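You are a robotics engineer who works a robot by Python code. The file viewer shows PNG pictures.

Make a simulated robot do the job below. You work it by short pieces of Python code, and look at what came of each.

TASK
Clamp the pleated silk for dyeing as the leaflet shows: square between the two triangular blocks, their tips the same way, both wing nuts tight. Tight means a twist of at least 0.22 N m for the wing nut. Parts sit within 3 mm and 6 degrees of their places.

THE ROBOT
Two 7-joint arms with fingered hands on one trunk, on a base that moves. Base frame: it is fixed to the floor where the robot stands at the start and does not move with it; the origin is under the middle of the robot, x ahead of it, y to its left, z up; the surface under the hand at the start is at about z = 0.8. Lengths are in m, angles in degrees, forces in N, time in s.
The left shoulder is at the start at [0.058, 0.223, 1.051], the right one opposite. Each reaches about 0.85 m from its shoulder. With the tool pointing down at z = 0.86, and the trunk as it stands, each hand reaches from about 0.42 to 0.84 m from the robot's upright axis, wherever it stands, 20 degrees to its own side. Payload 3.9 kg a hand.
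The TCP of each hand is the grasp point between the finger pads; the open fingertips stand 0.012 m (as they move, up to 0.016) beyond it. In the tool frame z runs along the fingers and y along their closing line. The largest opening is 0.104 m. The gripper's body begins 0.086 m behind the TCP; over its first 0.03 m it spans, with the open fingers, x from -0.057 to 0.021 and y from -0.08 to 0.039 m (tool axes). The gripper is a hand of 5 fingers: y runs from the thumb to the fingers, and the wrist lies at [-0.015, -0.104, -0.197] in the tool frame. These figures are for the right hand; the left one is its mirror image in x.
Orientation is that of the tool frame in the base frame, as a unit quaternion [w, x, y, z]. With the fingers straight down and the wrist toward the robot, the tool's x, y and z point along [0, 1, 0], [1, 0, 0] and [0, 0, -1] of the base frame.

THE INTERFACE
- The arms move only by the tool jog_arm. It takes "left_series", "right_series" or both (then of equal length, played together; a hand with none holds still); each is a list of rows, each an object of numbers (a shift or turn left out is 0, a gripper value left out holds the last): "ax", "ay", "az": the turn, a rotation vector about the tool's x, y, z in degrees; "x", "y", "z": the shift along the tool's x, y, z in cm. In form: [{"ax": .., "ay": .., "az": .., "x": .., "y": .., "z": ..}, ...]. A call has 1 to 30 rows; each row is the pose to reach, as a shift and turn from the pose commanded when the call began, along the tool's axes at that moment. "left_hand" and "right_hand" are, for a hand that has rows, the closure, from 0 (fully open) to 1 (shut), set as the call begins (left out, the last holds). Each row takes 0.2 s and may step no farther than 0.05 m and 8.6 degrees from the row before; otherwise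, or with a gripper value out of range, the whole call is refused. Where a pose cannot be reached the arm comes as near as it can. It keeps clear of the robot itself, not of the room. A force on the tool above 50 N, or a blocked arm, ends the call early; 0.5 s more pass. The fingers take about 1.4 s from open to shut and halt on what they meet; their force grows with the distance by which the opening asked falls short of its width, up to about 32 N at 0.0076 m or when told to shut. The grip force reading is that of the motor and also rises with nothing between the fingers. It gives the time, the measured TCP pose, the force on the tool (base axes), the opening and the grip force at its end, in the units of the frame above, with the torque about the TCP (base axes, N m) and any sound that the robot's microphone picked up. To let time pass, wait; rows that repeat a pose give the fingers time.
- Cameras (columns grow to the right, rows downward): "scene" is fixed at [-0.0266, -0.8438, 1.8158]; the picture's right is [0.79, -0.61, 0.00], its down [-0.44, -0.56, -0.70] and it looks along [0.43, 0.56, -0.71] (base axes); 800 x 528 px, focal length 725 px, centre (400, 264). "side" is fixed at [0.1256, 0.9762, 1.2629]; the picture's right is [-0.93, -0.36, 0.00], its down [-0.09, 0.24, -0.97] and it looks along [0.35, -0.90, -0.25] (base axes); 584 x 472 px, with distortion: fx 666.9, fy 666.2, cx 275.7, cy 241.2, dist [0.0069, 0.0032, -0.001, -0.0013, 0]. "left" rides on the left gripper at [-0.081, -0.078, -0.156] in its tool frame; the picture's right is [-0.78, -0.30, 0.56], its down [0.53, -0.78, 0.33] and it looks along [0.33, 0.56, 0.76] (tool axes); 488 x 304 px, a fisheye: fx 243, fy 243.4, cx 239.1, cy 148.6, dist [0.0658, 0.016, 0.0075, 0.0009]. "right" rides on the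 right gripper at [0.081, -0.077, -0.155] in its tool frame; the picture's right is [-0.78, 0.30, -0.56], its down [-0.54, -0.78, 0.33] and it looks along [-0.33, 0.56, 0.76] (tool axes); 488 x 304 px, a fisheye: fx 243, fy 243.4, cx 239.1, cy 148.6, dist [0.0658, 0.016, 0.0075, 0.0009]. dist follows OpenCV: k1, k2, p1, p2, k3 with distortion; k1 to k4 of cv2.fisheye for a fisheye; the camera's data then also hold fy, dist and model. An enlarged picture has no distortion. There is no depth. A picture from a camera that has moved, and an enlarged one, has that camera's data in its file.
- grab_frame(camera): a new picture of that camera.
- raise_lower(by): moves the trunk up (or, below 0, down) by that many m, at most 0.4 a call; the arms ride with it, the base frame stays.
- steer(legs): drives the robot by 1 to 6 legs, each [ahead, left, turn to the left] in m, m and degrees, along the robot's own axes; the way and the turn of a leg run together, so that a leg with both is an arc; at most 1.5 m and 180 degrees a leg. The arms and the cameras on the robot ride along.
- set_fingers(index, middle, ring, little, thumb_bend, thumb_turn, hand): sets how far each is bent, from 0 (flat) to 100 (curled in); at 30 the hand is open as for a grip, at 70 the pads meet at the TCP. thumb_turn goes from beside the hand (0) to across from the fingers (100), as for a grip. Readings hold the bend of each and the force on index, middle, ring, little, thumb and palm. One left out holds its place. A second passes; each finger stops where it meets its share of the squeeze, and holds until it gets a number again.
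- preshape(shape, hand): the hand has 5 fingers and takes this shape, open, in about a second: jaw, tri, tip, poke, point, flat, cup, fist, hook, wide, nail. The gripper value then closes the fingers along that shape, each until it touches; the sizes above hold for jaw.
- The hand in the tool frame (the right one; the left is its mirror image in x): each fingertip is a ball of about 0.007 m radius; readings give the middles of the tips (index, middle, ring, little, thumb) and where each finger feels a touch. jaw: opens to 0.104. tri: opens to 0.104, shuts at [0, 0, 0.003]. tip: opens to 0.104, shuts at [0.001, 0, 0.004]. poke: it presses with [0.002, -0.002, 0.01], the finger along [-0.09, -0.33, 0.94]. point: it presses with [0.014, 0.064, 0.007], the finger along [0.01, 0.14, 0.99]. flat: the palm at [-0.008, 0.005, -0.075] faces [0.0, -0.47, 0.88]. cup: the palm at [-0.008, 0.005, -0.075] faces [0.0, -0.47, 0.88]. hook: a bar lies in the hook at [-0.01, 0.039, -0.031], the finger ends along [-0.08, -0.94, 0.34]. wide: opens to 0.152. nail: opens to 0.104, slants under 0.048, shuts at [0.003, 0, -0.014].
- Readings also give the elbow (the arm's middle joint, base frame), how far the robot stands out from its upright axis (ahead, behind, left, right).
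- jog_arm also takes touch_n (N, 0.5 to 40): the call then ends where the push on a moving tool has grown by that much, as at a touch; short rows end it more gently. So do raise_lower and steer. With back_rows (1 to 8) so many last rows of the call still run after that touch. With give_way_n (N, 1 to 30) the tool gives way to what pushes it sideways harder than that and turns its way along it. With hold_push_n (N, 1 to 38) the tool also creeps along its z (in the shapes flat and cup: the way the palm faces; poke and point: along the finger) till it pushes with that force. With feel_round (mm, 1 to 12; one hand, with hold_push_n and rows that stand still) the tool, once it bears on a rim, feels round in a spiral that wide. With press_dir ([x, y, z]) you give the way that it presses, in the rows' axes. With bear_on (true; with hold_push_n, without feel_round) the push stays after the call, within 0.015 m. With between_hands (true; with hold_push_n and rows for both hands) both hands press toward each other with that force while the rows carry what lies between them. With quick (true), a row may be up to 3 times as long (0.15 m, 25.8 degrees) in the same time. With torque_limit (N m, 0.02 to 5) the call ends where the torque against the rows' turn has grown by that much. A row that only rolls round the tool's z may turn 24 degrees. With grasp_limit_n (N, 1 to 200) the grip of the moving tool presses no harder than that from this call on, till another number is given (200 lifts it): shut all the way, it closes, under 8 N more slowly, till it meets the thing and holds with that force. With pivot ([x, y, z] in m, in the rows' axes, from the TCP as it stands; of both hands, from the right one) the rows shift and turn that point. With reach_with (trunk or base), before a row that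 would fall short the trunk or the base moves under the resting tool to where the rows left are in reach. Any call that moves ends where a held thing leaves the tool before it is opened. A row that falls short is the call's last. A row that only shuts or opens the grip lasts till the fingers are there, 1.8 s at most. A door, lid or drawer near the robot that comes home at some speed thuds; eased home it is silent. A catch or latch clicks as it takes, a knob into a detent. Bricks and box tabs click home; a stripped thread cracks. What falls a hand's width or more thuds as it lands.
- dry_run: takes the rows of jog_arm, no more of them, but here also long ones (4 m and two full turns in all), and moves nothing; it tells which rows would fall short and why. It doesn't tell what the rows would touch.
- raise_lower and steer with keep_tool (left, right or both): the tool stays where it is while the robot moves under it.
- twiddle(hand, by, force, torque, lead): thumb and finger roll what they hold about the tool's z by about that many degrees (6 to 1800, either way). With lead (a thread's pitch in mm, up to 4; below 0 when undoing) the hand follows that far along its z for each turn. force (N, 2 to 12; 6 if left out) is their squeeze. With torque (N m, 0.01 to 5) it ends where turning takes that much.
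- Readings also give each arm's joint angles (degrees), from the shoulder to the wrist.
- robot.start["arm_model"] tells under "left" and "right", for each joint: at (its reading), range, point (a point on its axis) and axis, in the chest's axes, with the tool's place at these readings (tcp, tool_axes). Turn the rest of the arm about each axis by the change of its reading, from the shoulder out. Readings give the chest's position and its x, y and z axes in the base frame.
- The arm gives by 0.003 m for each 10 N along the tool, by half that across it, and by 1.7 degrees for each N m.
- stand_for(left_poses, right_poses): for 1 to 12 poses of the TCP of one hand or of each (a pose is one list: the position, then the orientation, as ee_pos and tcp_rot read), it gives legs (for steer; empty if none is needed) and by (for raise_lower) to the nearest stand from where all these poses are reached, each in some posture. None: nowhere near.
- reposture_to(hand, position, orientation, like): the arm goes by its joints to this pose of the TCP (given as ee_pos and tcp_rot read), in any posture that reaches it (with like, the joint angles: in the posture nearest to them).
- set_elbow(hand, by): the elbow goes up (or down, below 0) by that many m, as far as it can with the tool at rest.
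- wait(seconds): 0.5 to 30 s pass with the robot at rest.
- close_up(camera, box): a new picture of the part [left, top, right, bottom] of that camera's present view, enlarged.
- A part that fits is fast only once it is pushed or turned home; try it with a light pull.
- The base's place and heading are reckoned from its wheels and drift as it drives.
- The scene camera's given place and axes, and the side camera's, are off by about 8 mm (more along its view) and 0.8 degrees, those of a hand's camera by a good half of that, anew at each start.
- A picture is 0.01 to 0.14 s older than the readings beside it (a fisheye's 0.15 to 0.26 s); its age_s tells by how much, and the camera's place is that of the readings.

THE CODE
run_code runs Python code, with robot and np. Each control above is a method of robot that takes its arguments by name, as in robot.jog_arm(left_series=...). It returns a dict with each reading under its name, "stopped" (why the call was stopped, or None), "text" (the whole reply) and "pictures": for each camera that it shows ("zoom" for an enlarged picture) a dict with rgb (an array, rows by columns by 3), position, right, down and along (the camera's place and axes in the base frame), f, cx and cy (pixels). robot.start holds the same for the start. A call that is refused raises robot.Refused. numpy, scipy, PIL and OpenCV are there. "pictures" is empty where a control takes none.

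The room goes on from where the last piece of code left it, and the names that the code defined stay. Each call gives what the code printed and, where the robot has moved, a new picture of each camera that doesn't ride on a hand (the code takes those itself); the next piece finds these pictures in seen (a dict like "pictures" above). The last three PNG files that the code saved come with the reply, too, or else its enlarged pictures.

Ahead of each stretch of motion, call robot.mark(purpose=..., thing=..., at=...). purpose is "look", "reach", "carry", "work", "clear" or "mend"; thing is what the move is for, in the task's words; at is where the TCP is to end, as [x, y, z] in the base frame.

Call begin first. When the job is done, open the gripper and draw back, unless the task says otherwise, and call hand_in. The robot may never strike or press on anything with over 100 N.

Request:
begin()

```text
The code runs in /workdir/runs/start0.
clock: 0.0
left_ee_pos: [0.5602, 0.018, 1.0524]
left_tcp_rot: [-0.001, 0.707, 0.707, 0.0]
left_force: [0.2, -0.5, -0.2]
left_ft_torque: [0.0, 0.0, -0.03]
left_finger_gap: 0.1035
left_grasp_force: 0.0
left_shape: jaw
left_bend: [30.0, 30.0, 30.0, 30.0, 30.0, 97.0]
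left_finger forces: [0.0, 0.0, 0.0, 0.0, 0.0, 0.1]
left_fingertips: [[-0.0064, 0.0578, 0.0032], [0.0108, 0.0592, 0.0045], [0.0279, 0.0588, 0.0002], [0.0421, 0.0576, -0.0185], [0.0002, -0.0594, 0.0018]]
left_joint angles: [116.2, 17.6, -75.7, 87.7, -109.9, 96.6, -113.5]
left_elbow: [0.3616, 0.3034, 1.1471]
right_ee_pos: [0.4005, -0.3428, 1.0307]
right_tcp_rot: [-0.001, 0.707, 0.707, 0.0]
right_force: [0.0, 0.3, -1.0]
right_ft_torque: [0.02, 0.02, 0.01]
right_finger_gap: 0.1038
right_grasp_force: 0.0
right_shape: jaw
right_bend: [30.0, 30.0, 30.0, 30.0, 30.0, 97.0]
right_finger forces: [0.0, 0.0, 0.0, 0.0, 0.0, 0.0]
right_fingertips: [[0.0061, 0.0578, 0.0031], [-0.011, 0.0583, 0.0043], [-0.0287, 0.0594, -0.0001], [-0.043, 0.0572, -0.0192], [0.0006, -0.0588, 0.002]]
right_joint angles: [23.2, 112.8, 11.7, 125.3, 100.3, -67.5, 40.2]
right_elbow: [0.0477, -0.5217, 1.1815]
trunk travel left (down, up): [-0.175, 0.216]
robot x, y, heading: [-0.0007, 0.001, -0.3]
stands out: [0.636, 0.424, 0.372, 0.604]
chest position: [0.0203, -0.0014, 1.0565]
chest axes: [[0.9858, 0.0003, -0.1679], [0.0, 1.0, 0.0015], [0.1679, -0.0015, 0.9858]]
at 0 s; pictures: scene, side
```

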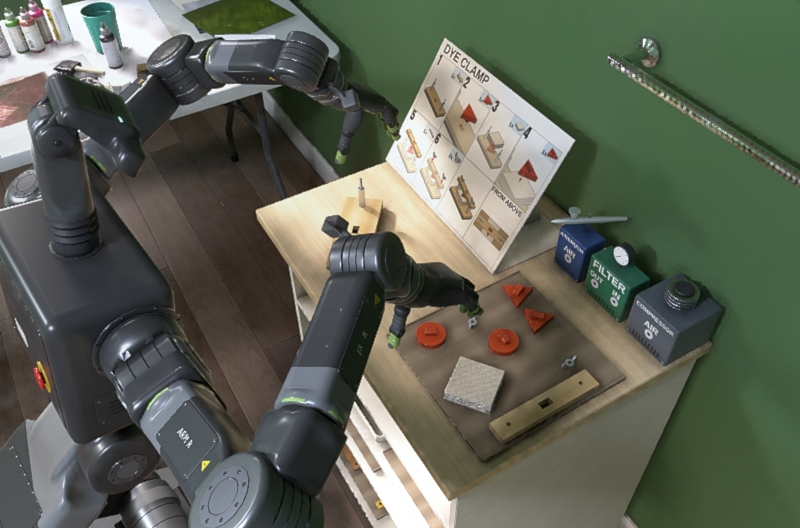

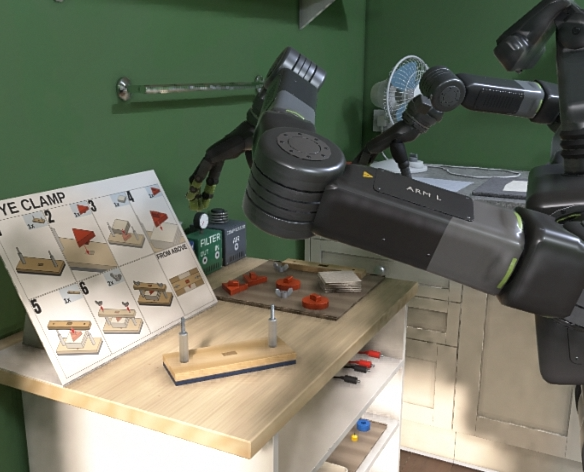

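```python
import numpy as np, cv2
from PIL import Image
print(robot.start.keys())
print(robot.start['pictures'].keys())
r=robot.close_up(camera='scene',box=[380,30,590,280])
print(r['text'])
Image.fromarray(r['pictures']['zoom']['rgb']).save('a.png')
r=robot.close_up(camera='side',box=[0,160,230,390])
Image.fromarray(r['pictures']['zoom']['rgb']).save('b.png')
r=robot.close_up(camera='scene',box=[390,260,640,470])
Image.fromarray(r['pictures']['zoom']['rgb']).save('c.png')
print({k:v for k,v in r['pictures']['zoom'].items() if k!='rgb'}, r['pictures']['zoom']['rgb'].shape)
```

```text
dict_keys(['stopped', 'text', 'clock', 'left_ee_pos', 'left_tcp_rot', 'left_force', 'left_ft_torque', 'left_finger_gap', 'left_grasp_force', 'left_shape', 'left_bend', 'left_finger forces', 'left_fingertips', 'left_joint angles', 'left_elbow', 'right_ee_pos', 'right_tcp_rot', 'right_force', 'right_ft_torque', 'right_finger_gap', 'right_grasp_force', 'right_shape', 'right_bend', 'right_finger forces', 'right_fingertips', 'right_joint angles', 'right_elbow', 'trunk travel left (down, up)', 'robot x, y, heading', 'stands out', 'chest position', 'chest axes', 'pictures', 'arm_model'])
dict_keys(['scene', 'right', 'left', 'side'])
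2.11 times; it has an f, cx and cy of its own
{'position': array([-0.0266, -0.8438,  1.8158]), 'right': array([ 0.7905, -0.6124,  0.    ]), 'down': array([-0.436 , -0.5628, -0.7022]), 'along': array([ 0.4301,  0.5551, -0.712 ]), 'f': 1823.7, 'cx': 110.9, 'cy': 10.1, 'age_s': 0.093} (528, 800, 3)
at 0 s; pictures: a.png, b.png, c.png
```

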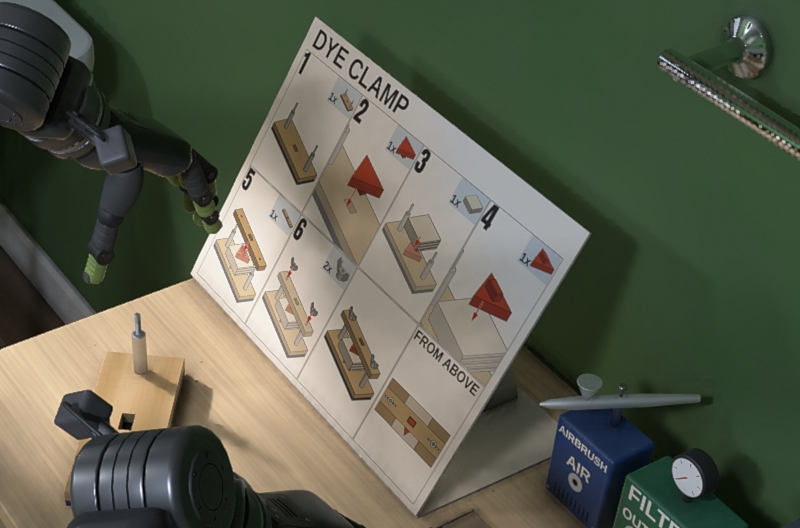

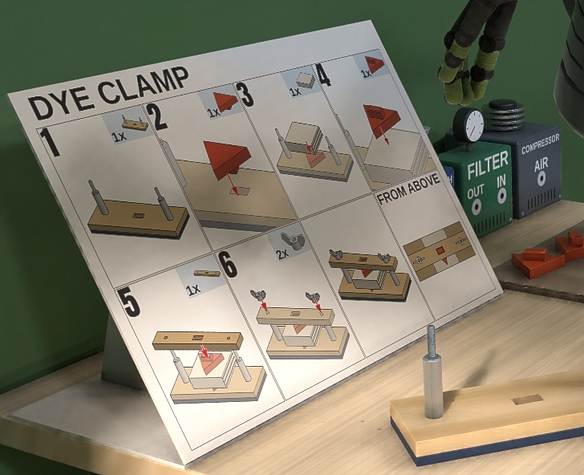

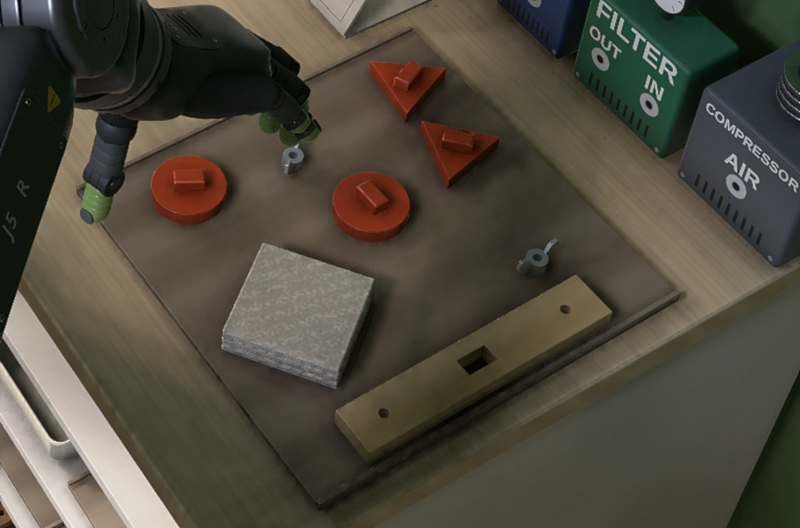

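```python
def Z(cam,box,name=None):
    r=robot.close_up(camera=cam,box=box)
    p=r['pictures']['zoom']
    if name: Image.fromarray(p['rgb']).save(name)
    return p
p=Z('side',[0,180,110,290],'a.png')
p=Z('side',[90,170,200,280],'b.png')
p=Z('side',[120,230,220,330],'c.png')
```

```text
at 0 s; pictures: a.png, b.png, c.png
```

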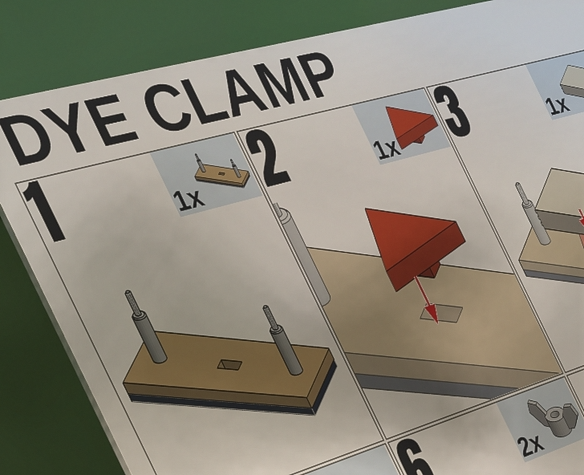

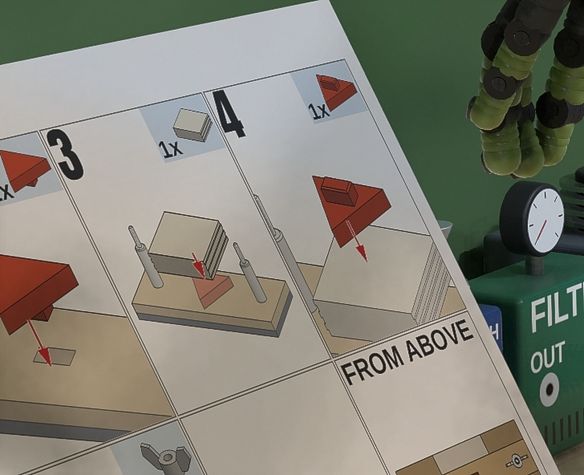

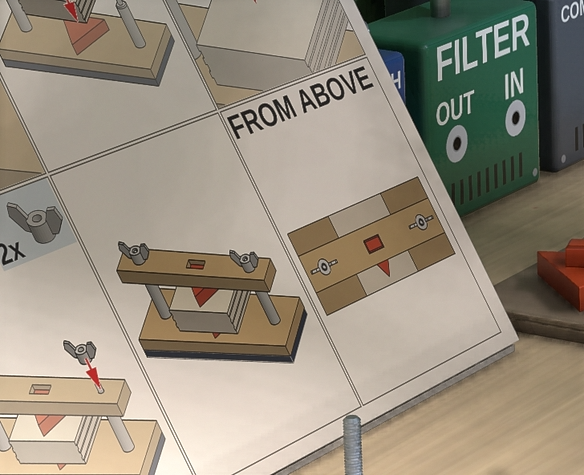

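```python
def G(cam,name=None,scale=2):
    r=robot.grab_frame(camera=cam)
    p=r['pictures'][cam]
    if name:
        im=Image.fromarray(p['rgb']); im=im.resize((im.width*scale,im.height*scale),Image.LANCZOS); im.save(name)
    return p
pl=G('left','a.png'); pr=G('right','b.png')
print({k:v for k,v in pl.items() if k!='rgb'})
print({k:v for k,v in pr.items() if k!='rgb'})
p=Z('side',[30,260,150,380],'c.png')
print(robot.start['arm_model'])
```

```text
{'position': array([ 0.4827, -0.0612,  1.2074]), 'right': array([-0.2963, -0.7752, -0.5579]), 'down': array([-0.7775,  0.5351, -0.3305]), 'along': array([ 0.5547,  0.3358, -0.7612]), 'f': 243.0, 'cx': 239.1, 'cy': 148.6, 'fy': 243.4, 'dist': array([0.0658, 0.016 , 0.0075, 0.0009]), 'model': 'fisheye', 'age_s': 0.208}
{'position': array([ 0.3247, -0.2616,  1.1867]), 'right': array([ 0.2973, -0.7766,  0.5554]), 'down': array([-0.7772, -0.5348, -0.3318]), 'along': array([ 0.5548, -0.333 , -0.7625]), 'f': 243.0, 'cx': 239.1, 'cy': 148.6, 'fy': 243.4, 'dist': array([0.0658, 0.016 , 0.0075, 0.0009]), 'model': 'fisheye', 'age_s': 0.163}
{'left': {'at': [116.15, 17.62, -75.69, 87.74, -109.88, 96.62, -113.49], 'range': [[-66.0, 170.0], [-23.0, 147.0], [-147.0, 147.0], [2.0, 144.0], [-164.0, 164.0], [-115.0, 115.0], [-172.0, 172.0]], 'point': [[0.0385, 0.1552, 0.0002], [0.0386, 0.2247, 0.0001], [0.1226, 0.2545, 0.0415], [0.3217, 0.3055, 0.145], [0.3568, 0.2242, 0.1888], [0.3953, 0.037, 0.2647], [0.4354, 0.0369, 0.227]], 'axis': [[-0.0003, -1.0, 0.0015], [-0.4419, 0.0015, 0.897], [-0.855, -0.3032, -0.4207], [0.4953, -0.2369, -0.8358], [-0.1873, 0.9103, -0.3691], [0.6293, 0.3997, 0.6665], [-0.7276, 0.0017, 0.686]], 'slides': [False, False, False, False, False, False, False], 'tcp': [0.5315, 0.0216, 0.0879], 'tool_axes': [[0.0004, 1.0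, -0.002], [0.9858, -0.0001, 0.1682], [0.1682, -0.0021, -0.9857]]}, 'right': {'at': [23.22, 112.78, 11.72, 125.31, 100.27, -67.54, 40.22], 'range': [[-66.0, 170.0], [-23.0, 147.0], [-147.0, 147.0], [2.0, 144.0], [-164.0, 164.0], [-115.0, 115.0], [-172.0, 172.0]], 'point': [[0.0385, -0.1519, 0.0007], [0.0384, -0.2214, 0.0008], [0.0234, -0.312, 0.0359], [0.0047, -0.5217, 0.1289], [0.0855, -0.478, 0.1654], [0.2422, -0.3552, 0.2168], [0.2822, -0.3553, 0.1791]], 'axis': [[-0.0003, -1.0, 0.0015], [-0.9185, -0.0004, -0.3955], [-0.1533, -0.9214, 0.357], [-0.5436, 0.3803, 0.7483], [0.7621, 0.5973, 0.25], [0.4431, -0.7626, 0.4712], [0.7274, -0.0013, -0.6862]], 'slides': [False, False, False, False, False, False, False], 'tcp': [0.3783, -0.3405, 0.0399], 'tool_axes': [[0.0, 1.0, -0.0019], [0.9858, 0.0004, 0.168], [0.168, -0.0019, -0.9858]]}}
at 0 s; pictures: a.png, b.png, c.png
```

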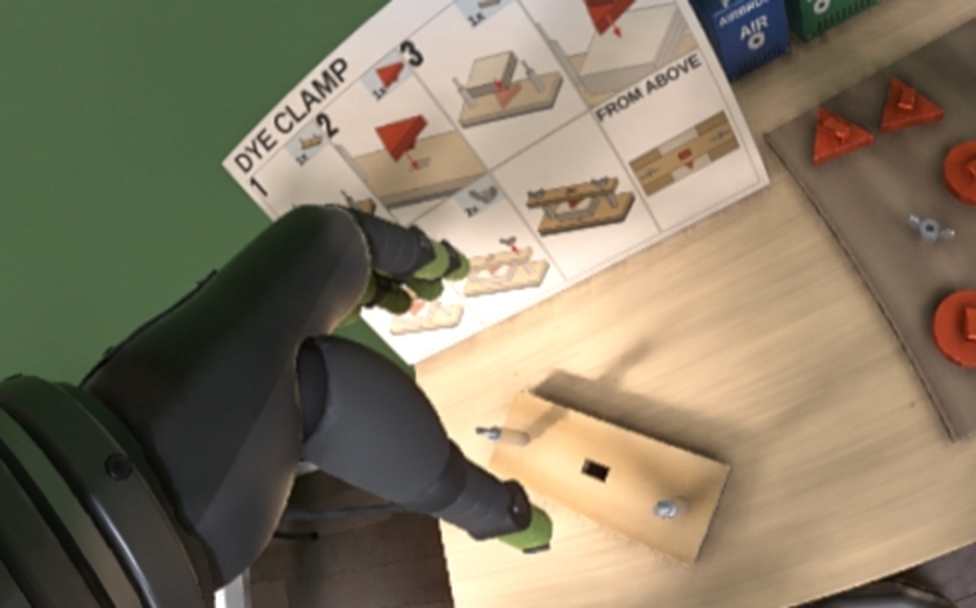

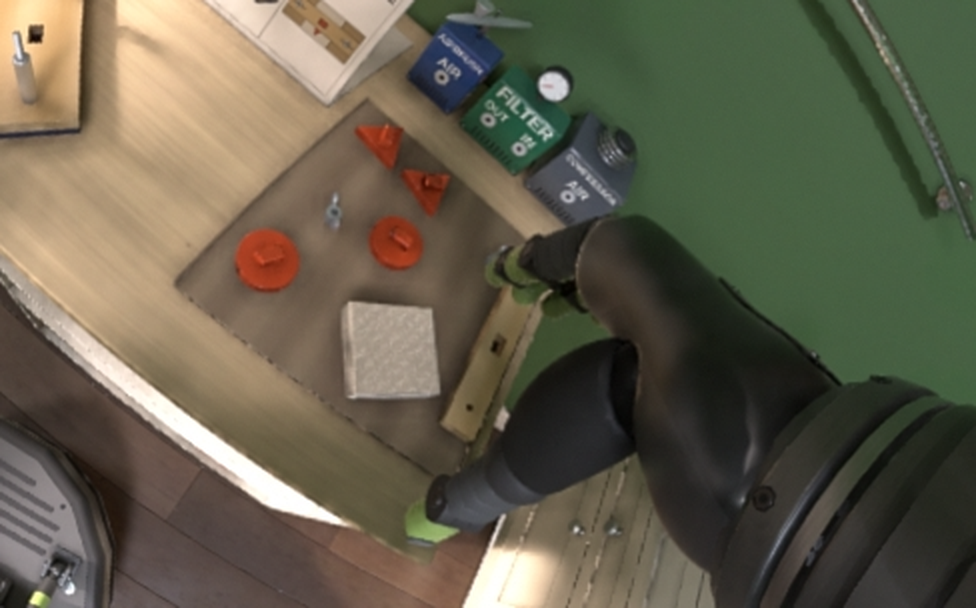

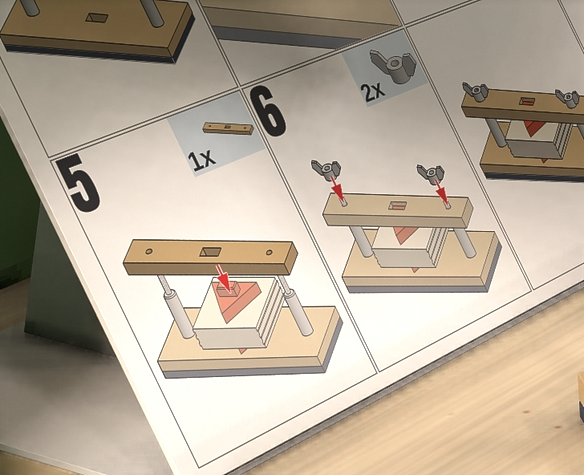

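```python
P={}
P['sc_tri']=Z('scene',[480,265,580,345],'a.png')
P['sd_mat']=Z('side',[210,245,310,325],'b.png')
P['sd_base']=Z('side',[150,285,310,400],'c.png')
for k in P: print(k,{kk:v for kk,v in P[k].items() if kk!='rgb'},P[k]['rgb'].shape)
```

```text
sc_tri {'position': array([-0.0266, -0.8438,  1.8158]), 'right': array([ 0.7905, -0.6124,  0.    ]), 'down': array([-0.436 , -0.5628, -0.7022]), 'along': array([ 0.4301,  0.5551, -0.712 ]), 'f': 4787.2, 'cx': -458.0, 'cy': -6.6, 'age_s': 0.093} (528, 800, 3)
sd_mat {'position': array([0.1256, 0.9762, 1.2629]), 'right': array([-0.9337, -0.358 ,  0.    ]), 'down': array([-0.0906,  0.2363, -0.9674]), 'along': array([ 0.3464, -0.9033, -0.2531]), 'f': 3896.5, 'cx': 383.6, 'cy': -19.0, 'age_s': 0.079} (475, 584, 3)
sd_base {'position': array([0.1256, 0.9762, 1.2629]), 'right': array([-0.9337, -0.358 ,  0.    ]), 'down': array([-0.0906,  0.2363, -0.9674]), 'along': array([ 0.3464, -0.9033, -0.2531]), 'f': 2434.3, 'cx': 458.4, 'cy': -132.9, 'age_s': 0.079} (475, 584, 3)
at 0 s; pictures: a.png, b.png, c.png
```

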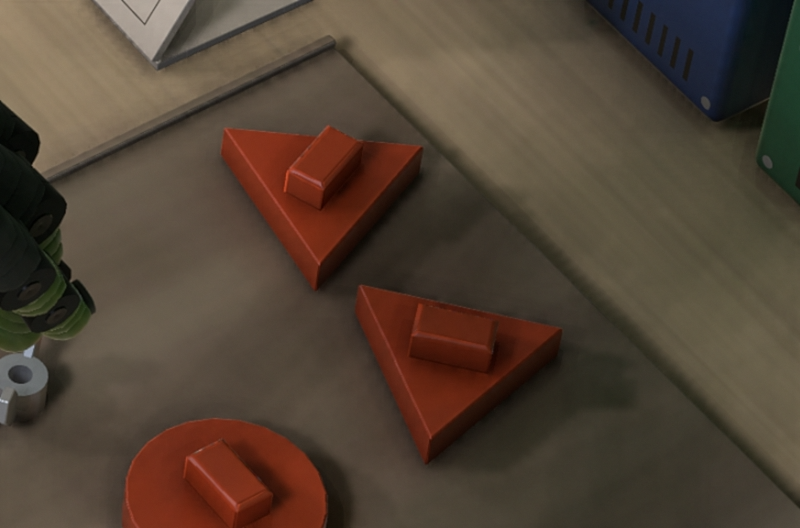

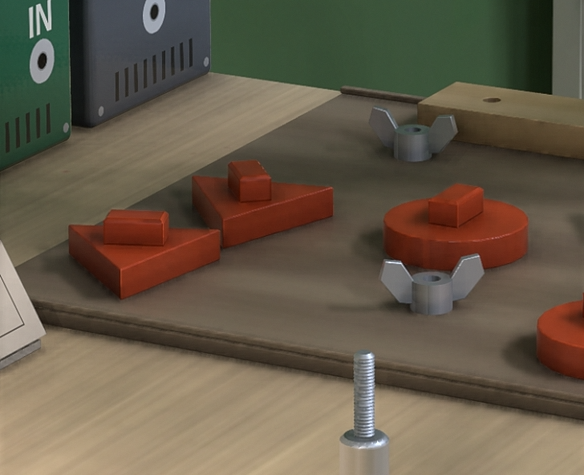

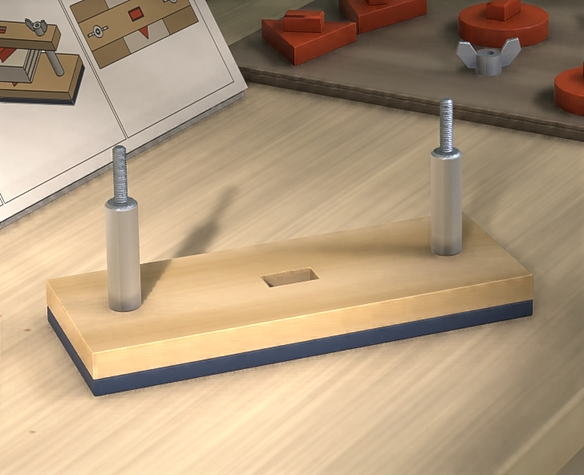

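```python
P['l_base']=Z('left',[225,175,375,295],'a.png')
P['l_mat']=Z('left',[380,20,488,130],'b.png')
P['r_mat']=Z('right',[110,45,240,150],'c.png')
for k in ['l_base','l_mat','r_mat']: print(k,{kk:v for kk,v in P[k].items() if kk!='rgb'},P[k]['rgb'].shape)
```

```text
l_base {'position': array([ 0.4827, -0.0612,  1.2074]), 'right': array([-0.2963, -0.7752, -0.5579]), 'down': array([-0.7775,  0.5351, -0.3305]), 'along': array([ 0.5547,  0.3358, -0.7612]), 'f': 657.6, 'cx': 41.9, 'cy': -31.7, 'age_s': 0.208} (488, 488, 3)
l_mat {'position': array([ 0.4827, -0.0612,  1.2074]), 'right': array([-0.2963, -0.7752, -0.5579]), 'down': array([-0.7775,  0.5351, -0.3305]), 'along': array([ 0.5547,  0.3358, -0.7612]), 'f': 544.7, 'cx': -347.4, 'cy': 482.1, 'age_s': 0.208} (488, 488, 3)
r_mat {'position': array([ 0.3247, -0.2616,  1.1867]), 'right': array([ 0.2973, -0.7766,  0.5554]), 'down': array([-0.7772, -0.5348, -0.3318]), 'along': array([ 0.5548, -0.333 , -0.7625]), 'f': 801.8, 'cx': 484.6, 'cy': 435.4, 'age_s': 0.163} (488, 488, 3)
at 0 s; pictures: a.png, b.png, c.png
```

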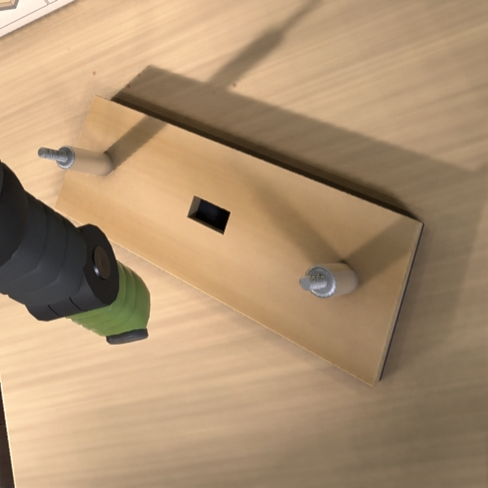

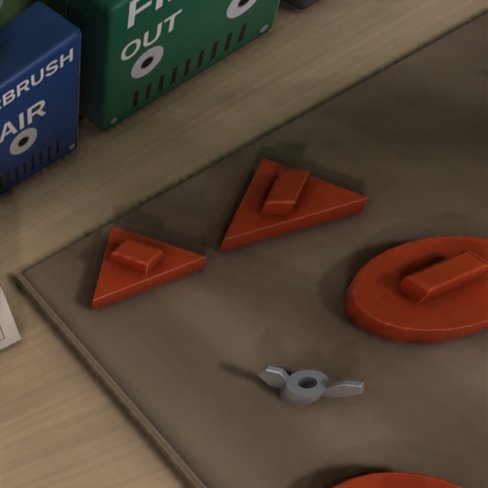

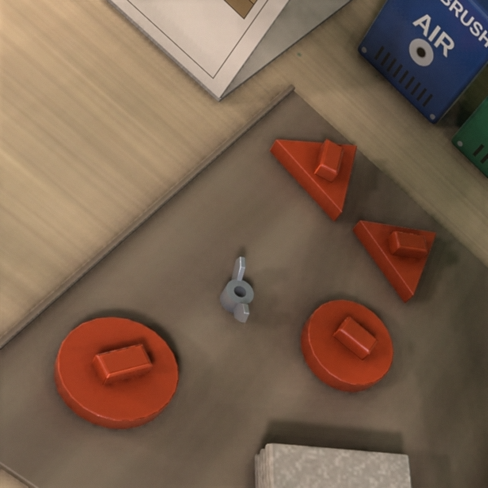

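```python
P['sc_silk']=Z('scene',[420,345,530,425],'a.png')
P['sc_bar']=Z('scene',[475,345,615,455],'b.png')
P['sc_base']=Z('scene',[315,170,415,250],'c.png')
```

```text
at 0 s; pictures: a.png, b.png, c.png
```

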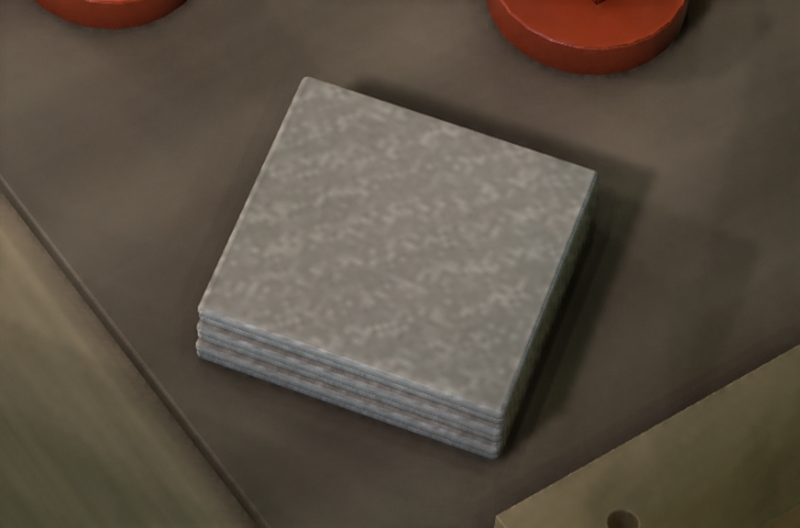

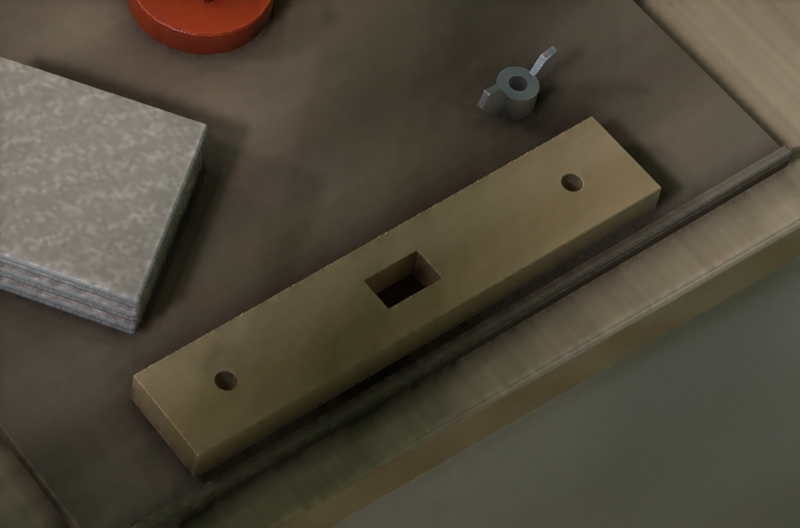

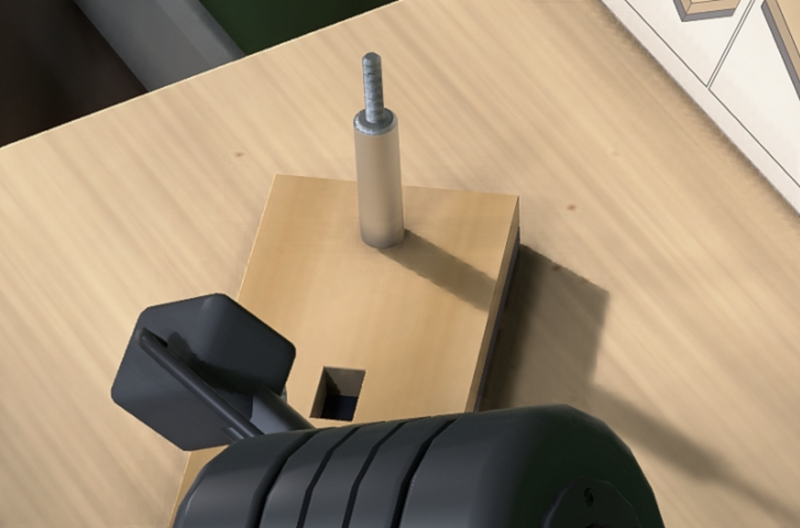

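```python
P['r_silk']=Z('right',[160,130,280,235],'a.png')
P['r_base']=Z('right',[0,0,80,80],'b.png')
P['sd_silk']=Z('side',[290,245,390,325],'c.png')
```

```text
at 0 s; pictures: a.png, b.png, c.png
```

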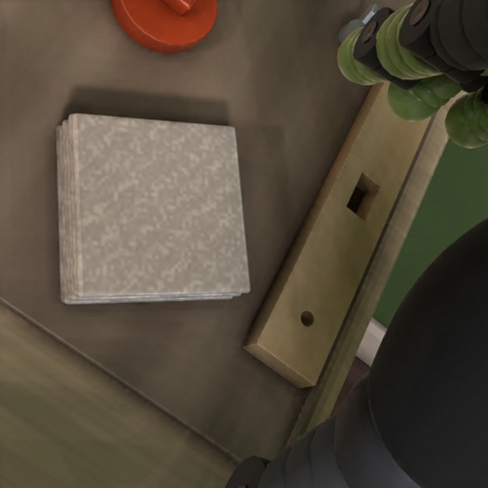

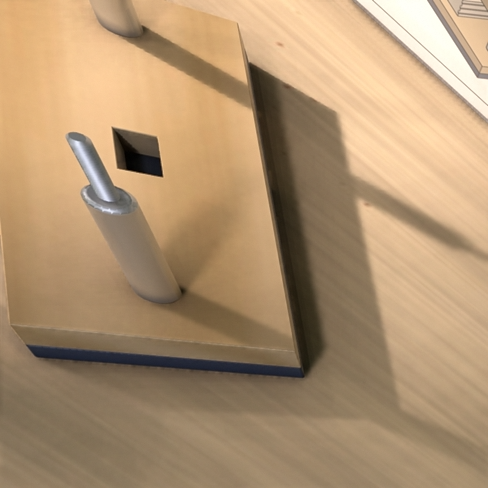

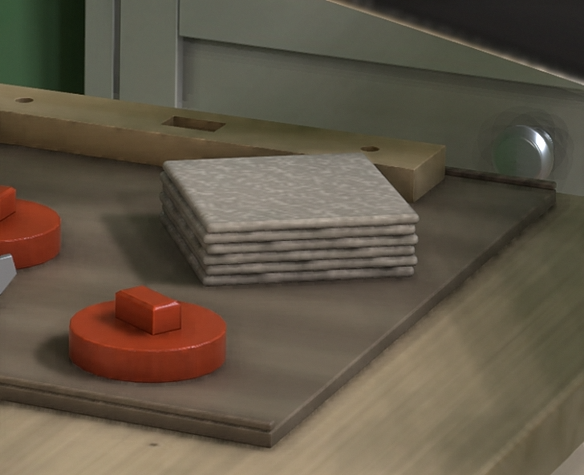

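```python
from scipy.spatial.transform import Rotation as Rot
from scipy.optimize import least_squares
np.set_printoptions(precision=4,suppress=True,linewidth=150)
CAMS=['scene','side','left','right']
CAMOF={}
for k in P: CAMOF[k]={'sc':'scene','sd':'side','l':'left','r':'right'}[k.split('_')[0]]
CAL={c:np.zeros(6) for c in CAMS}  # camera-frame offset (m), rotvec (rad)
def campose(p,cal):
    R=np.array([p['right'],p['down'],p['along']]).T
    U,S,Vt=np.linalg.svd(R); R=U@Vt
    t=np.array(p['position'])+R@cal[:3]
    R=R@Rot.from_rotvec(cal[3:]).as_matrix()
    return R,t
def proj(key,X,cal=None):
    p=P[key]; cal=CAL[CAMOF[key]] if cal is None else cal
    R,t=campose(p,cal)
    Xc=(np.atleast_2d(X)-t)@R
    x=Xc[:,0]/Xc[:,2]; y=Xc[:,1]/Xc[:,2]
    if p.get('model')=='fisheye':
        r=np.hypot(Xc[:,0],Xc[:,1]); th=np.arctan2(r,Xc[:,2]); k=p['dist']
        td=th*(1+k[0]*th**2+k[1]*th**4+k[2]*th**6+k[3]*th**8)
        x=Xc[:,0]/r*td; y=Xc[:,1]/r*td
    elif 'dist' in p:
        k1,k2,p1,p2,k3=p['dist']; r2=x*x+y*y; f=1+k1*r2+k2*r2**2+k3*r2**3
        x,y=x*f+2*p1*x*y+p2*(r2+2*x*x), y*f+p1*(r2+2*y*y)+2*p2*x*y
    return np.c_[p['f']*x+p['cx'],p.get('fy',p['f'])*y+p['cy']]
def ray(key,uv):
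    p=P[key]; R,t=campose(p,CAL[CAMOF[key]])
    d=R@np.array([(uv[0]-p['cx'])/p['f'],(uv[1]-p['cy'])/p['f'],1]); return t,d/np.linalg.norm(d)
def onz(key,uv,z):
    t,d=ray(key,uv); return t+d*(z-t[2])/d[2]
def tri(obs):
    A=np.zeros((3,3)); b=np.zeros(3)
    for k,uv in obs.items():
        t,d=ray(k,uv); M=np.eye(3)-np.outer(d,d); A+=M; b+=M@t
    return np.linalg.solve(A,b)
OBS={
'A1':{'sc_tri':(224,128),'sd_mat':(121,267),'l_mat':(93,293),'r_mat':(277,140)},
'A2':{'sc_tri':(422,147),'sd_mat':(68,226),'l_mat':(113,227),'r_mat':(355,146)},
'A3':{'sc_tri':(318,262),'sd_mat':(220,230),'l_mat':(206,257),'r_mat':(343,207)},
'B1':{'sc_tri':(360,286),'sd_mat':(223,218),'l_mat':(223,237),'r_mat':(360,220)},
'B2':{'sc_tri':(562,327),'sd_mat':(191,177),'l_mat':(263,159),'r_mat':(436,233)},
'B3':{'sc_tri':(430,433),'sd_mat':(333,187),'l_mat':(368,198),'r_mat':(415,287)},
'A1b':{'sc_tri':(221,156),'sd_mat':(122,298),'l_mat':(92,309),'r_mat':(271,151)},
'A3b':{'sc_tri':(316,290),'sd_mat':(220,260),'l_mat':(204,270),'r_mat':(335,220)},
'B3b':{'sc_tri':(427,463),'sd_mat':(333,216),'l_mat':(363,211),'r_mat':(406,302)},
'N1':{'sc_tri':(21,374),'sd_mat':(432,277),'l_mat':(308,382),'r_mat':(240,291)},
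'N2':{'sc_bar':(517,82),'sd_mat':(414,129)},
'C1':{'sd_base':(46,280),'l_base':(96,96),'sc_base':(519,196),'r_base':(238,23)},
'C2':{'sd_base':(93,353),'sc_base':(277,175)},
'C3':{'sd_base':(534,276),'l_base':(374,386),'r_base':(10,324)},
'C4':{'sd_base':(464,213),'l_base':(420,223),'r_base':(295,351)},
'C3b':{'sd_base':(533,315),'r_base':(35,357)},
'C4b':{'l_base':(424,224),'r_base':(304,377)},
'H1':{'sd_base':(261,276),'l_base':(194,195),'sc_base':(365,370),'r_base':(157,136)},
'H2':{'sd_base':(270,287),'l_base':(187,217),'sc_base':(324,367),'r_base':(112,127)},
'H3':{'sd_base':(320,278),'l_base':(223,234),'sc_base':(310,417),'r_base':(117,168)},
'H4':{'sd_base':(310,267),'l_base':(230,211),'sc_base':(352,421),'r_base':(163,177)},
'PL':{'sd_base':(119.5,148),'sc_base':(372,58),'l_base':(44,153)},
'PR':{'sd_base':(446,101),'l_base':(305,284),'r_base':(75,137),'sd_mat':(364,354)},
'S1':{'sc_silk':(305,76),'r_silk':(71,114),'sd_silk':(207,226)},
'S2':{'sc_silk':(598,171),'r_silk':(235,127),'sd_silk':(163,161)},
'S3':{'sc_silk':(503,412),'r_silk':(249,291),'sd_silk':(364,153)},
'S4':{'sc_silk':(198,310),'r_silk':(79,295),'sd_silk':(418,215)},
'D1':{'sc_bar':(226,380),'r_silk':(307,318),'sd_silk':(370,149)},
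'D2':{'sc_bar':(572,182),'sd_silk':(24,100),'sd_mat':(492,100)},
'E1':{'sc_bar':(134,375),'r_silk':(256,343),'sd_silk':(415,169)},
'E2':{'sc_bar':(198,457),'r_silk':(315,385),'sd_silk':(446,146)},
'E3':{'sc_bar':(661,189),'sd_mat':(456,82)},
'E4':{'sc_bar':(593,116),'sd_mat':(418,102)},
'K1':{'sc_bar':(364,280),'r_silk':(366,191),'sd_silk':(214,131)},
'K2':{'sc_bar':(388,309),'sd_silk':(226,123)},
'K3':{'sc_bar':(441,277),'sd_silk':(174,116),'r_silk':(380,186)},
'K4':{'sc_bar':(417,250),'sd_silk':(162,124),'r_silk':(362,173)},
}
del OBS['K1']['r_silk']
SIG={'scene':[.008,.008,.012]+[np.radians(.8)]*3,'side':[.008,.008,.012]+[np.radians(.8)]*3,'left':[.004,.004,.006]+[np.radians(.45)]*3,'right':[.004,.004,.006]+[np.radians(.45)]*3}
KNOWN={}
def BA(verbose=True,px=1.5):
    names=list(OBS)
    X0=np.array([KNOWN[n][0] if n in KNOWN else tri(OBS[n]) for n in names])
    def res(v):
        cal={c:v[6*i:6*i+6] for i,c in enumerate(CAMS)}; X=v[24:].reshape(-1,3); out=[]
        for i,n in enumerate(names):
            for k,uv in OBS[n].items(): out.append((proj(k,X[i],cal[CAMOF[k]])[0]-uv)/px)
            if n in KNOWN: out.append((X[i]-KNOWN[n][0])/KNOWN[n][1])
        for c in CAMS: out.append(cal[c]/(np.array(SIG[c])/1.5))
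        return np.concatenate(out)
    s=least_squares(res,np.r_[np.concatenate([CAL[c] for c in CAMS]),X0.ravel()],x_scale=.001,loss='soft_l1')
    for i,c in enumerate(CAMS): CAL[c]=s.x[6*i:6*i+6]
    X=dict(zip(names,s.x[24:].reshape(-1,3)))
    cov=np.linalg.inv(s.jac.T@s.jac); sd=np.sqrt(np.diag(cov))
    if verbose:
        for i,c in enumerate(CAMS): print(c,CAL[c][:3]*1000,np.degrees(CAL[c][3:]))
        for i,n in enumerate(names): print(n,X[n],'sd',(sd[24+3*i:27+3*i]*1000).round(1),{k:round(float(np.linalg.norm(proj(k,X[n])[0]-uv)),1) for k,uv in OBS[n].items()})
    return X
X=BA()
```

```text
scene [-0.1365 -0.6311 -5.0041] [-0.1445 -0.3896  0.2217]
side [-2.9205  3.7923  5.2023] [0.3625 0.0904 0.2778]
left [ 1.2291 -1.0702 -0.0057] [-0.2524 -0.4997  0.0136]
right [-1.2279 -0.3259 -8.6041] [ 0.1063 -0.052  -0.0459]
A1 [ 0.6872 -0.2249  0.8171] sd [3.8 2.9 4.1] {'sc_tri': 1.3, 'sd_mat': 1.0, 'l_mat': 6.7, 'r_mat': 1.4}
A2 [ 0.7267 -0.2643  0.816 ] sd [4.  3.  4.2] {'sc_tri': 0.1, 'sd_mat': 1.0, 'l_mat': 0.6, 'r_mat': 1.7}
A3 [ 0.6724 -0.278   0.817 ] sd [3.7 2.9 4.1] {'sc_tri': 0.2, 'sd_mat': 1.4, 'l_mat': 0.2, 'r_mat': 3.4}
B1 [ 0.6762 -0.291   0.8165] sd [3.8 2.9 4.1] {'sc_tri': 1.4, 'sd_mat': 1.2, 'l_mat': 2.7, 'r_mat': 0.9}
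B2 [ 0.7087 -0.336   0.8163] sd [3.9 3.1 4.2] {'sc_tri': 0.7, 'sd_mat': 0.4, 'l_mat': 0.6, 'r_mat': 1.4}
B3 [ 0.6529 -0.3408  0.8174] sd [3.7 3.  4.1] {'sc_tri': 0.6, 'sd_mat': 2.2, 'l_mat': 0.6, 'r_mat': 5.7}
A1b [ 0.6873 -0.2251  0.8054] sd [3.8 2.9 4.1] {'sc_tri': 1.1, 'sd_mat': 0.8, 'l_mat': 1.6, 'r_mat': 0.8}
A3b [ 0.6726 -0.2786  0.8052] sd [3.8 2.9 4.2] {'sc_tri': 1.0, 'sd_mat': 1.1, 'l_mat': 2.2, 'r_mat': 1.0}
B3b [ 0.6527 -0.342   0.8057] sd [3.7 3.  4.2] {'sc_tri': 0.8, 'sd_mat': 2.0, 'l_mat': 1.4, 'r_mat': 0.4}
N1 [ 0.5814 -0.2567  0.8157] sd [3.4 2.8 4. ] {'sc_tri': 0.2, 'sd_mat': 0.4, 'l_mat': 0.5, 'r_mat': 0.2}
N2 [ 0.6512 -0.426   0.8163] sd [3.8 3.3 4.2] {'sc_bar': 0.3, 'sd_mat': 0.4}
C1 [0.6542 0.1102 0.818 ] sd [3.6 3.3 4. ] {'sd_base': 0.3, 'l_base': 1.8, 'sc_base': 0.5, 'r_base': 0.1}
C2 [0.5992 0.1671 0.8178] sd [3.4 3.5 4. ] {'sd_base': 0.0, 'sc_base': 0.0}
C3 [0.4554 0.0292 0.8169] sd [3.  2.9 3.9] {'sd_base': 0.6, 'l_base': 0.4, 'r_base': 0.5}
C4 [ 0.5104 -0.0281  0.8169] sd [3.1 2.8 3.9] {'sd_base': 1.1, 'l_base': 0.3, 'r_base': 1.2}
C3b [0.4554 0.0293 0.798 ] sd [3.1 3.  3.9] {'sd_base': 0.4, 'r_base': 0.3}
C4b [ 0.5107 -0.028   0.7985] sd [3.2 2.9 4.3] {'l_base': 0.6, 'r_base': 0.5}
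H1 [0.5675 0.0734 0.8181] sd [3.3 3.1 3.9] {'sd_base': 0.5, 'l_base': 0.3, 'sc_base': 0.2, 'r_base': 0.4}
H2 [0.5584 0.0828 0.8179] sd [3.2 3.2 3.9] {'sd_base': 0.4, 'l_base': 0.1, 'sc_base': 0.5, 'r_base': 0.4}
H3 [0.5419 0.0667 0.8181] sd [3.2 3.1 3.9] {'sd_base': 0.2, 'l_base': 0.5, 'sc_base': 0.5, 'r_base': 0.7}
H4 [0.5511 0.0572 0.818 ] sd [3.2 3.1 3.9] {'sd_base': 0.3, 'l_base': 0.9, 'sc_base': 0.1, 'r_base': 0.4}
PL [0.6084 0.1216 0.89  ] sd [3.3 3.3 3.7] {'sd_base': 0.3, 'sc_base': 0.8, 'l_base': 1.9}
PR [0.5006 0.0184 0.8896] sd [2.9 2.8 3.5] {'sd_base': 0.6, 'l_base': 0.6, 'r_base': 0.2, 'sd_mat': 0.5}
S1 [ 0.5071 -0.3085  0.8269] sd [3.2 2.8 3.9] {'sc_silk': 0.3, 'r_silk': 2.0, 'sd_silk': 1.6}
S2 [ 0.5454 -0.3774  0.8278] sd [3.3 3.  4. ] {'sc_silk': 0.2, 'r_silk': 0.7, 'sd_silk': 0.5}
S3 [ 0.4777 -0.4153  0.8274] sd [3.2 3.1 4. ] {'sc_silk': 1.0, 'r_silk': 0.8, 'sd_silk': 0.9}
S4 [ 0.4391 -0.3467  0.827 ] sd [3.1 2.9 3.9] {'sc_silk': 1.3, 'r_silk': 0.5, 'sd_silk': 1.5}
D1 [ 0.4842 -0.4519  0.8179] sd [3.3 3.2 4.1] {'sc_bar': 0.1, 'r_silk': 0.4, 'sd_silk': 0.4}
D2 [ 0.633  -0.4683  0.8187] sd [3.8 3.4 4.2] {'sc_bar': 0.1, 'sd_silk': 0.2, 'sd_mat': 0.3}
E1 [ 0.4614 -0.4317  0.8179] sd [3.2 3.1 4.1] {'sc_bar': 0.4, 'r_silk': 0.3, 'sd_silk': 0.6}
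E2 [ 0.4575 -0.4671  0.8176] sd [3.3 3.3 4.1] {'sc_bar': 0.6, 'r_silk': 1.1, 'sd_silk': 0.2}
E3 [ 0.6556 -0.4889  0.8184] sd [3.9 3.5 4.3] {'sc_bar': 0.7, 'sd_mat': 0.9}
E4 [ 0.6596 -0.4538  0.8191] sd [3.9 3.4 4.3] {'sc_bar': 0.1, 'sd_mat': 0.1}
K1 [ 0.5478 -0.4524  0.8186] sd [3.5 3.3 4.2] {'sc_bar': 0.0, 'sd_silk': 0.0}
K2 [ 0.5463 -0.4654  0.8183] sd [3.5 3.3 4.2] {'sc_bar': 0.6, 'sd_silk': 0.8}
K3 [ 0.5691 -0.4675  0.8185] sd [3.5 3.3 4.2] {'sc_bar': 0.1, 'sd_silk': 0.4, 'r_silk': 0.5}
K4 [ 0.5703 -0.455   0.8186] sd [3.5 3.3 4.2] {'sc_bar': 0.9, 'sd_silk': 0.5, 'r_silk': 0.7}
at 0 s; pictures: none, as the robot has not moved
```

```python
def Rdown(yaw):
    a=np.radians(yaw); y=np.array([np.cos(a),np.sin(a),0]); z=np.array([0,0,-1.]); return np.c_[np.cross(y,z),y,z]
def q_of(R):
    q=Rot.from_matrix(R).as_quat(); return [q[3],q[0],q[1],q[2]]
def R_of(q): return Rot.from_quat([q[1],q[2],q[3],q[0]]).as_matrix()
P['sc0']=robot.start['pictures']['scene']; CAMOF['sc0']='scene'
P['sd0']=robot.start['pictures']['side']; CAMOF['sd0']='side'
print('leaflet br',onz('sc0',(494,274),0.799),'bl',onz('sc0',(386,162),0.799))
print('leaf tr',tri({'sc0':(575,141),'sd0':(152,169)}))
print('blue',onz('sc_tri',(720,120),0.799),onz('sc0',(554,261),0.799),'green',onz('sc0',(584,287),0.799),onz('sc0',(620,322),0.799),'grey',onz('sc0',(626,331),0.799),onz('sc0',(664,367),0.799))
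print('sleeve top',tri({'sd_base':(121,203),'sc_base':(375,120)}),tri({'sd_base':(446,153),'l_base':(320,282),'r_base':(108,199)}))
print('mat corners',onz('sc_tri',(335,45),0.804),onz('sc_bar',(790,155),0.804))
def test(hand,p,R):
    kw={hand+'_poses':[list(map(float,p))+list(map(float,q_of(R)))]}
    r=robot.stand_for(**kw); return r['text'][:150]
for nm,h,p,yaws in [('B','right',(0.679,-0.3226,0.828),[34.6,-55.4]),('A','right',(0.695,-0.256,0.828),[14.9,-75,105]),('ctr','right',(0.555,0.07,0.86),[43.7,-46.3,133.7]),('ctr','left',(0.555,0.07,0.83),[-46.3]),('silk','right',(0.492,-0.362,0.82),[29,-61,119]),('silk','left',(0.492,-0.362,0.82),[-61]),('bar','right',(0.558,-0.46,0.82),[83.7,-96.3])]:
    for y in yaws: print(nm,h,y,test(h,p,Rdown(y)))
P['sc_silk2']=Z('scene',[438,378,505,422],'a.png')
P['sd_silk2']=Z('side',[312,262,368,302],'b.png')
P['sd_nut']=Z('side',[262,258,306,302],'c.png')
```

```text
leaflet br [ 0.7044 -0.1825  0.799 ] bl [0.7518 0.2304 0.799 ]
leaf tr [ 0.8473 -0.2038  1.064 ]
blue [ 0.8152 -0.3001  0.799 ] [ 0.8219 -0.2293  0.799 ] green [ 0.816  -0.3134  0.799 ] [ 0.8025 -0.4129  0.799 ] grey [ 0.7946 -0.4335  0.799 ] [ 0.7837 -0.5262  0.799 ]
sleeve top [0.6086 0.1221 0.8652] [0.5006 0.0182 0.8644]
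mat corners [ 0.7447 -0.2126  0.804 ] [ 0.712  -0.5021  0.804 ]
B right 34.6 legs: [[0.075, 0.0, 0.0]]
by: 0.0
B right -55.4 legs: [[0.075, 0.0, 0.0]]
by: 0.0
A right 14.9 legs: []
by: -0.1
A right -75 legs: [[0.075, 0.0, 0.0]]
by: -0.1
A right 105 legs: [[0.075, -0.15, 0.0], [0.0, 0.0, 15.0]]
by: -0.1
ctr right 43.7 legs: [[0.0, 0.075, 0.0]]
by: 0.0
ctr right -46.3 legs: [[0.075, 0.0, 0.0]]
by: 0.0
ctr right 133.7 legs: [[0.075, 0.075, 0.0]]
by: -0.1
ctr left -46.3 legs: []
by: 0.0
silk right 29 legs: []
by: 0.0
silk right -61 legs: []
by: 0.0
silk right 119 legs: [[0.075, 0.0, 0.0]]
by: 0.0
silk left -61 legs: [[0.075, -0.075, 0.0]]
by: -0.1
bar right 83.7 legs: [[0.075, -0.075, 0.0]]
by: 0.0
bar right -96.3 legs: []
by: -0.1
at 0 s; pictures: scene, side, a.png, b.png, c.png
```

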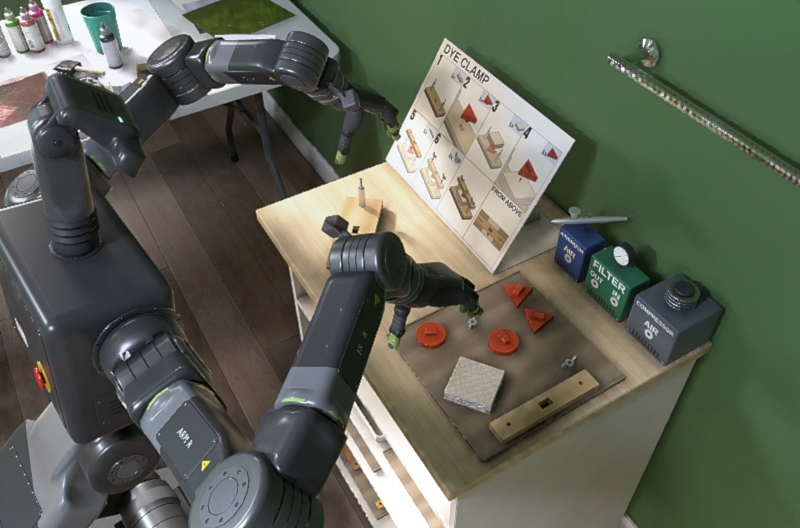

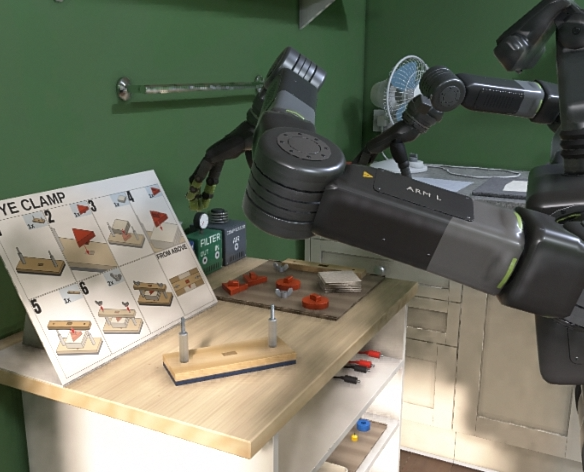

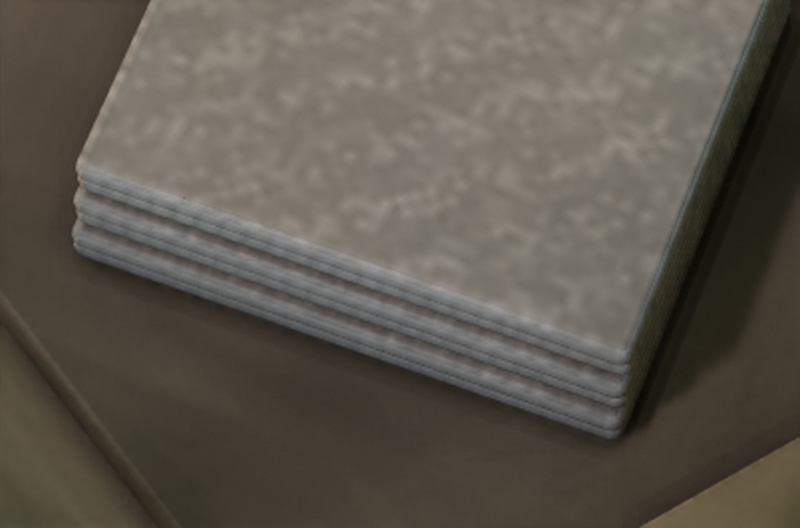

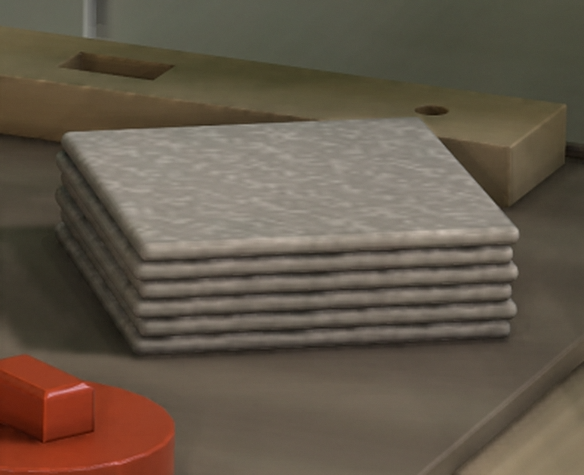

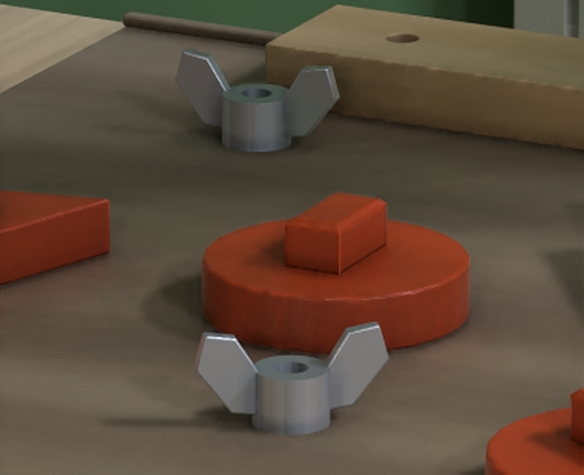

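```python
AM=robot.start['arm_model']
def fk(hand,q):
    m=AM[hand]; R=np.eye(3); t=np.zeros(3); pts=[]
    for i in range(7):
        ax=np.array(m['axis'][i]); ax=ax/np.linalg.norm(ax); p=np.array(m['point'][i])
        pts.append(R@p+t)
        Ri=Rot.from_rotvec(ax*np.radians(q[i]-m['at'][i])).as_matrix()
        t=R@(p-Ri@p)+t; R=R@Ri
    return R@np.array(m['tcp'])+t, R@np.array(m['tool_axes']).T, np.array(pts)
def chest(r): return np.array(r['chest position']),np.array(r['chest axes']).T
def ik(hand,p,R,ch,q0,w=0.02):
    cp,cR=ch; pl=cR.T@(np.array(p)-cp); Rl=cR.T@R; rg=np.array(AM[hand]['range']); q0=np.clip(q0,rg[:,0]+2.1,rg[:,1]-2.1)
    def f(q):
        a,b,_=fk(hand,q); return np.r_[(a-pl)*1000,np.degrees(Rot.from_matrix(b.T@Rl).as_rotvec())*2,(q-q0)*w]
    s=least_squares(f,q0,bounds=(rg[:,0]+2,rg[:,1]-2))
    e=f(s.x); return s.x,np.linalg.norm(e[:3]),np.linalg.norm(e[3:6])/2
for h in ['left','right']:
    a,b,pts=fk(h,AM[h]['at']); print(h,np.linalg.norm(pts[3]-pts[1]),np.linalg.norm(pts[5]-pts[3]))
def pose(p,R): return [float(v) for v in p]+[float(v) for v in q_of(R)]
rp=[pose((0.679,-0.3226,0.828),Rdown(34.6)),pose((0.695,-0.256,0.828),Rdown(14.9)),pose((0.555,0.07,0.87),Rdown(43.7)),pose((0.555,0.07,0.85),Rdown(-46.3)),pose((0.492,-0.362,0.82),Rdown(-61)),pose((0.558,-0.46,0.82),Rdown(-96.3)),pose((0.651,-0.426,0.82),Rdown(-45)),pose((0.608,0.122,0.895),Rdown(90)),pose((0.608,0.122,0.895),Rdown(0))]
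lp=[pose((0.555,0.07,0.83),Rdown(-46.3))]
print(robot.stand_for(left_poses=lp,right_poses=rp)['text'])
print(robot.stand_for(left_poses=lp,right_poses=rp[:7])['text'])
print('table corners',onz('sc0',(257,210),0.799),onz('sc0',(451,498),0.799),onz('sc0',(712,344),0.799))
P['r0']=robot.start['pictures']['right']; CAMOF['r0']='right'
p=Z('right',[0,180,130,304],'a.png'); P['r_floor']=p; CAMOF['r_floor']='right'
p=Z('scene',[0,330,420,528],'b.png'); P['sc_floor']=p; CAMOF['sc_floor']='scene'
```

```text
left 0.32813146755530775 0.30304669607174406
right 0.32821546276798114 0.3030757496072558
legs: [[0.075, 0.0, 0.0], [0.0, 0.0, 15.0]]
by: 0.0
legs: [[0.075, 0.0, 0.0]]
by: 0.0
table corners [0.4358 0.2675 0.799 ] [ 0.3376 -0.4839  0.799 ] [ 0.8912 -0.5465  0.799 ]
at 0 s; pictures: scene, side, a.png, b.png
```

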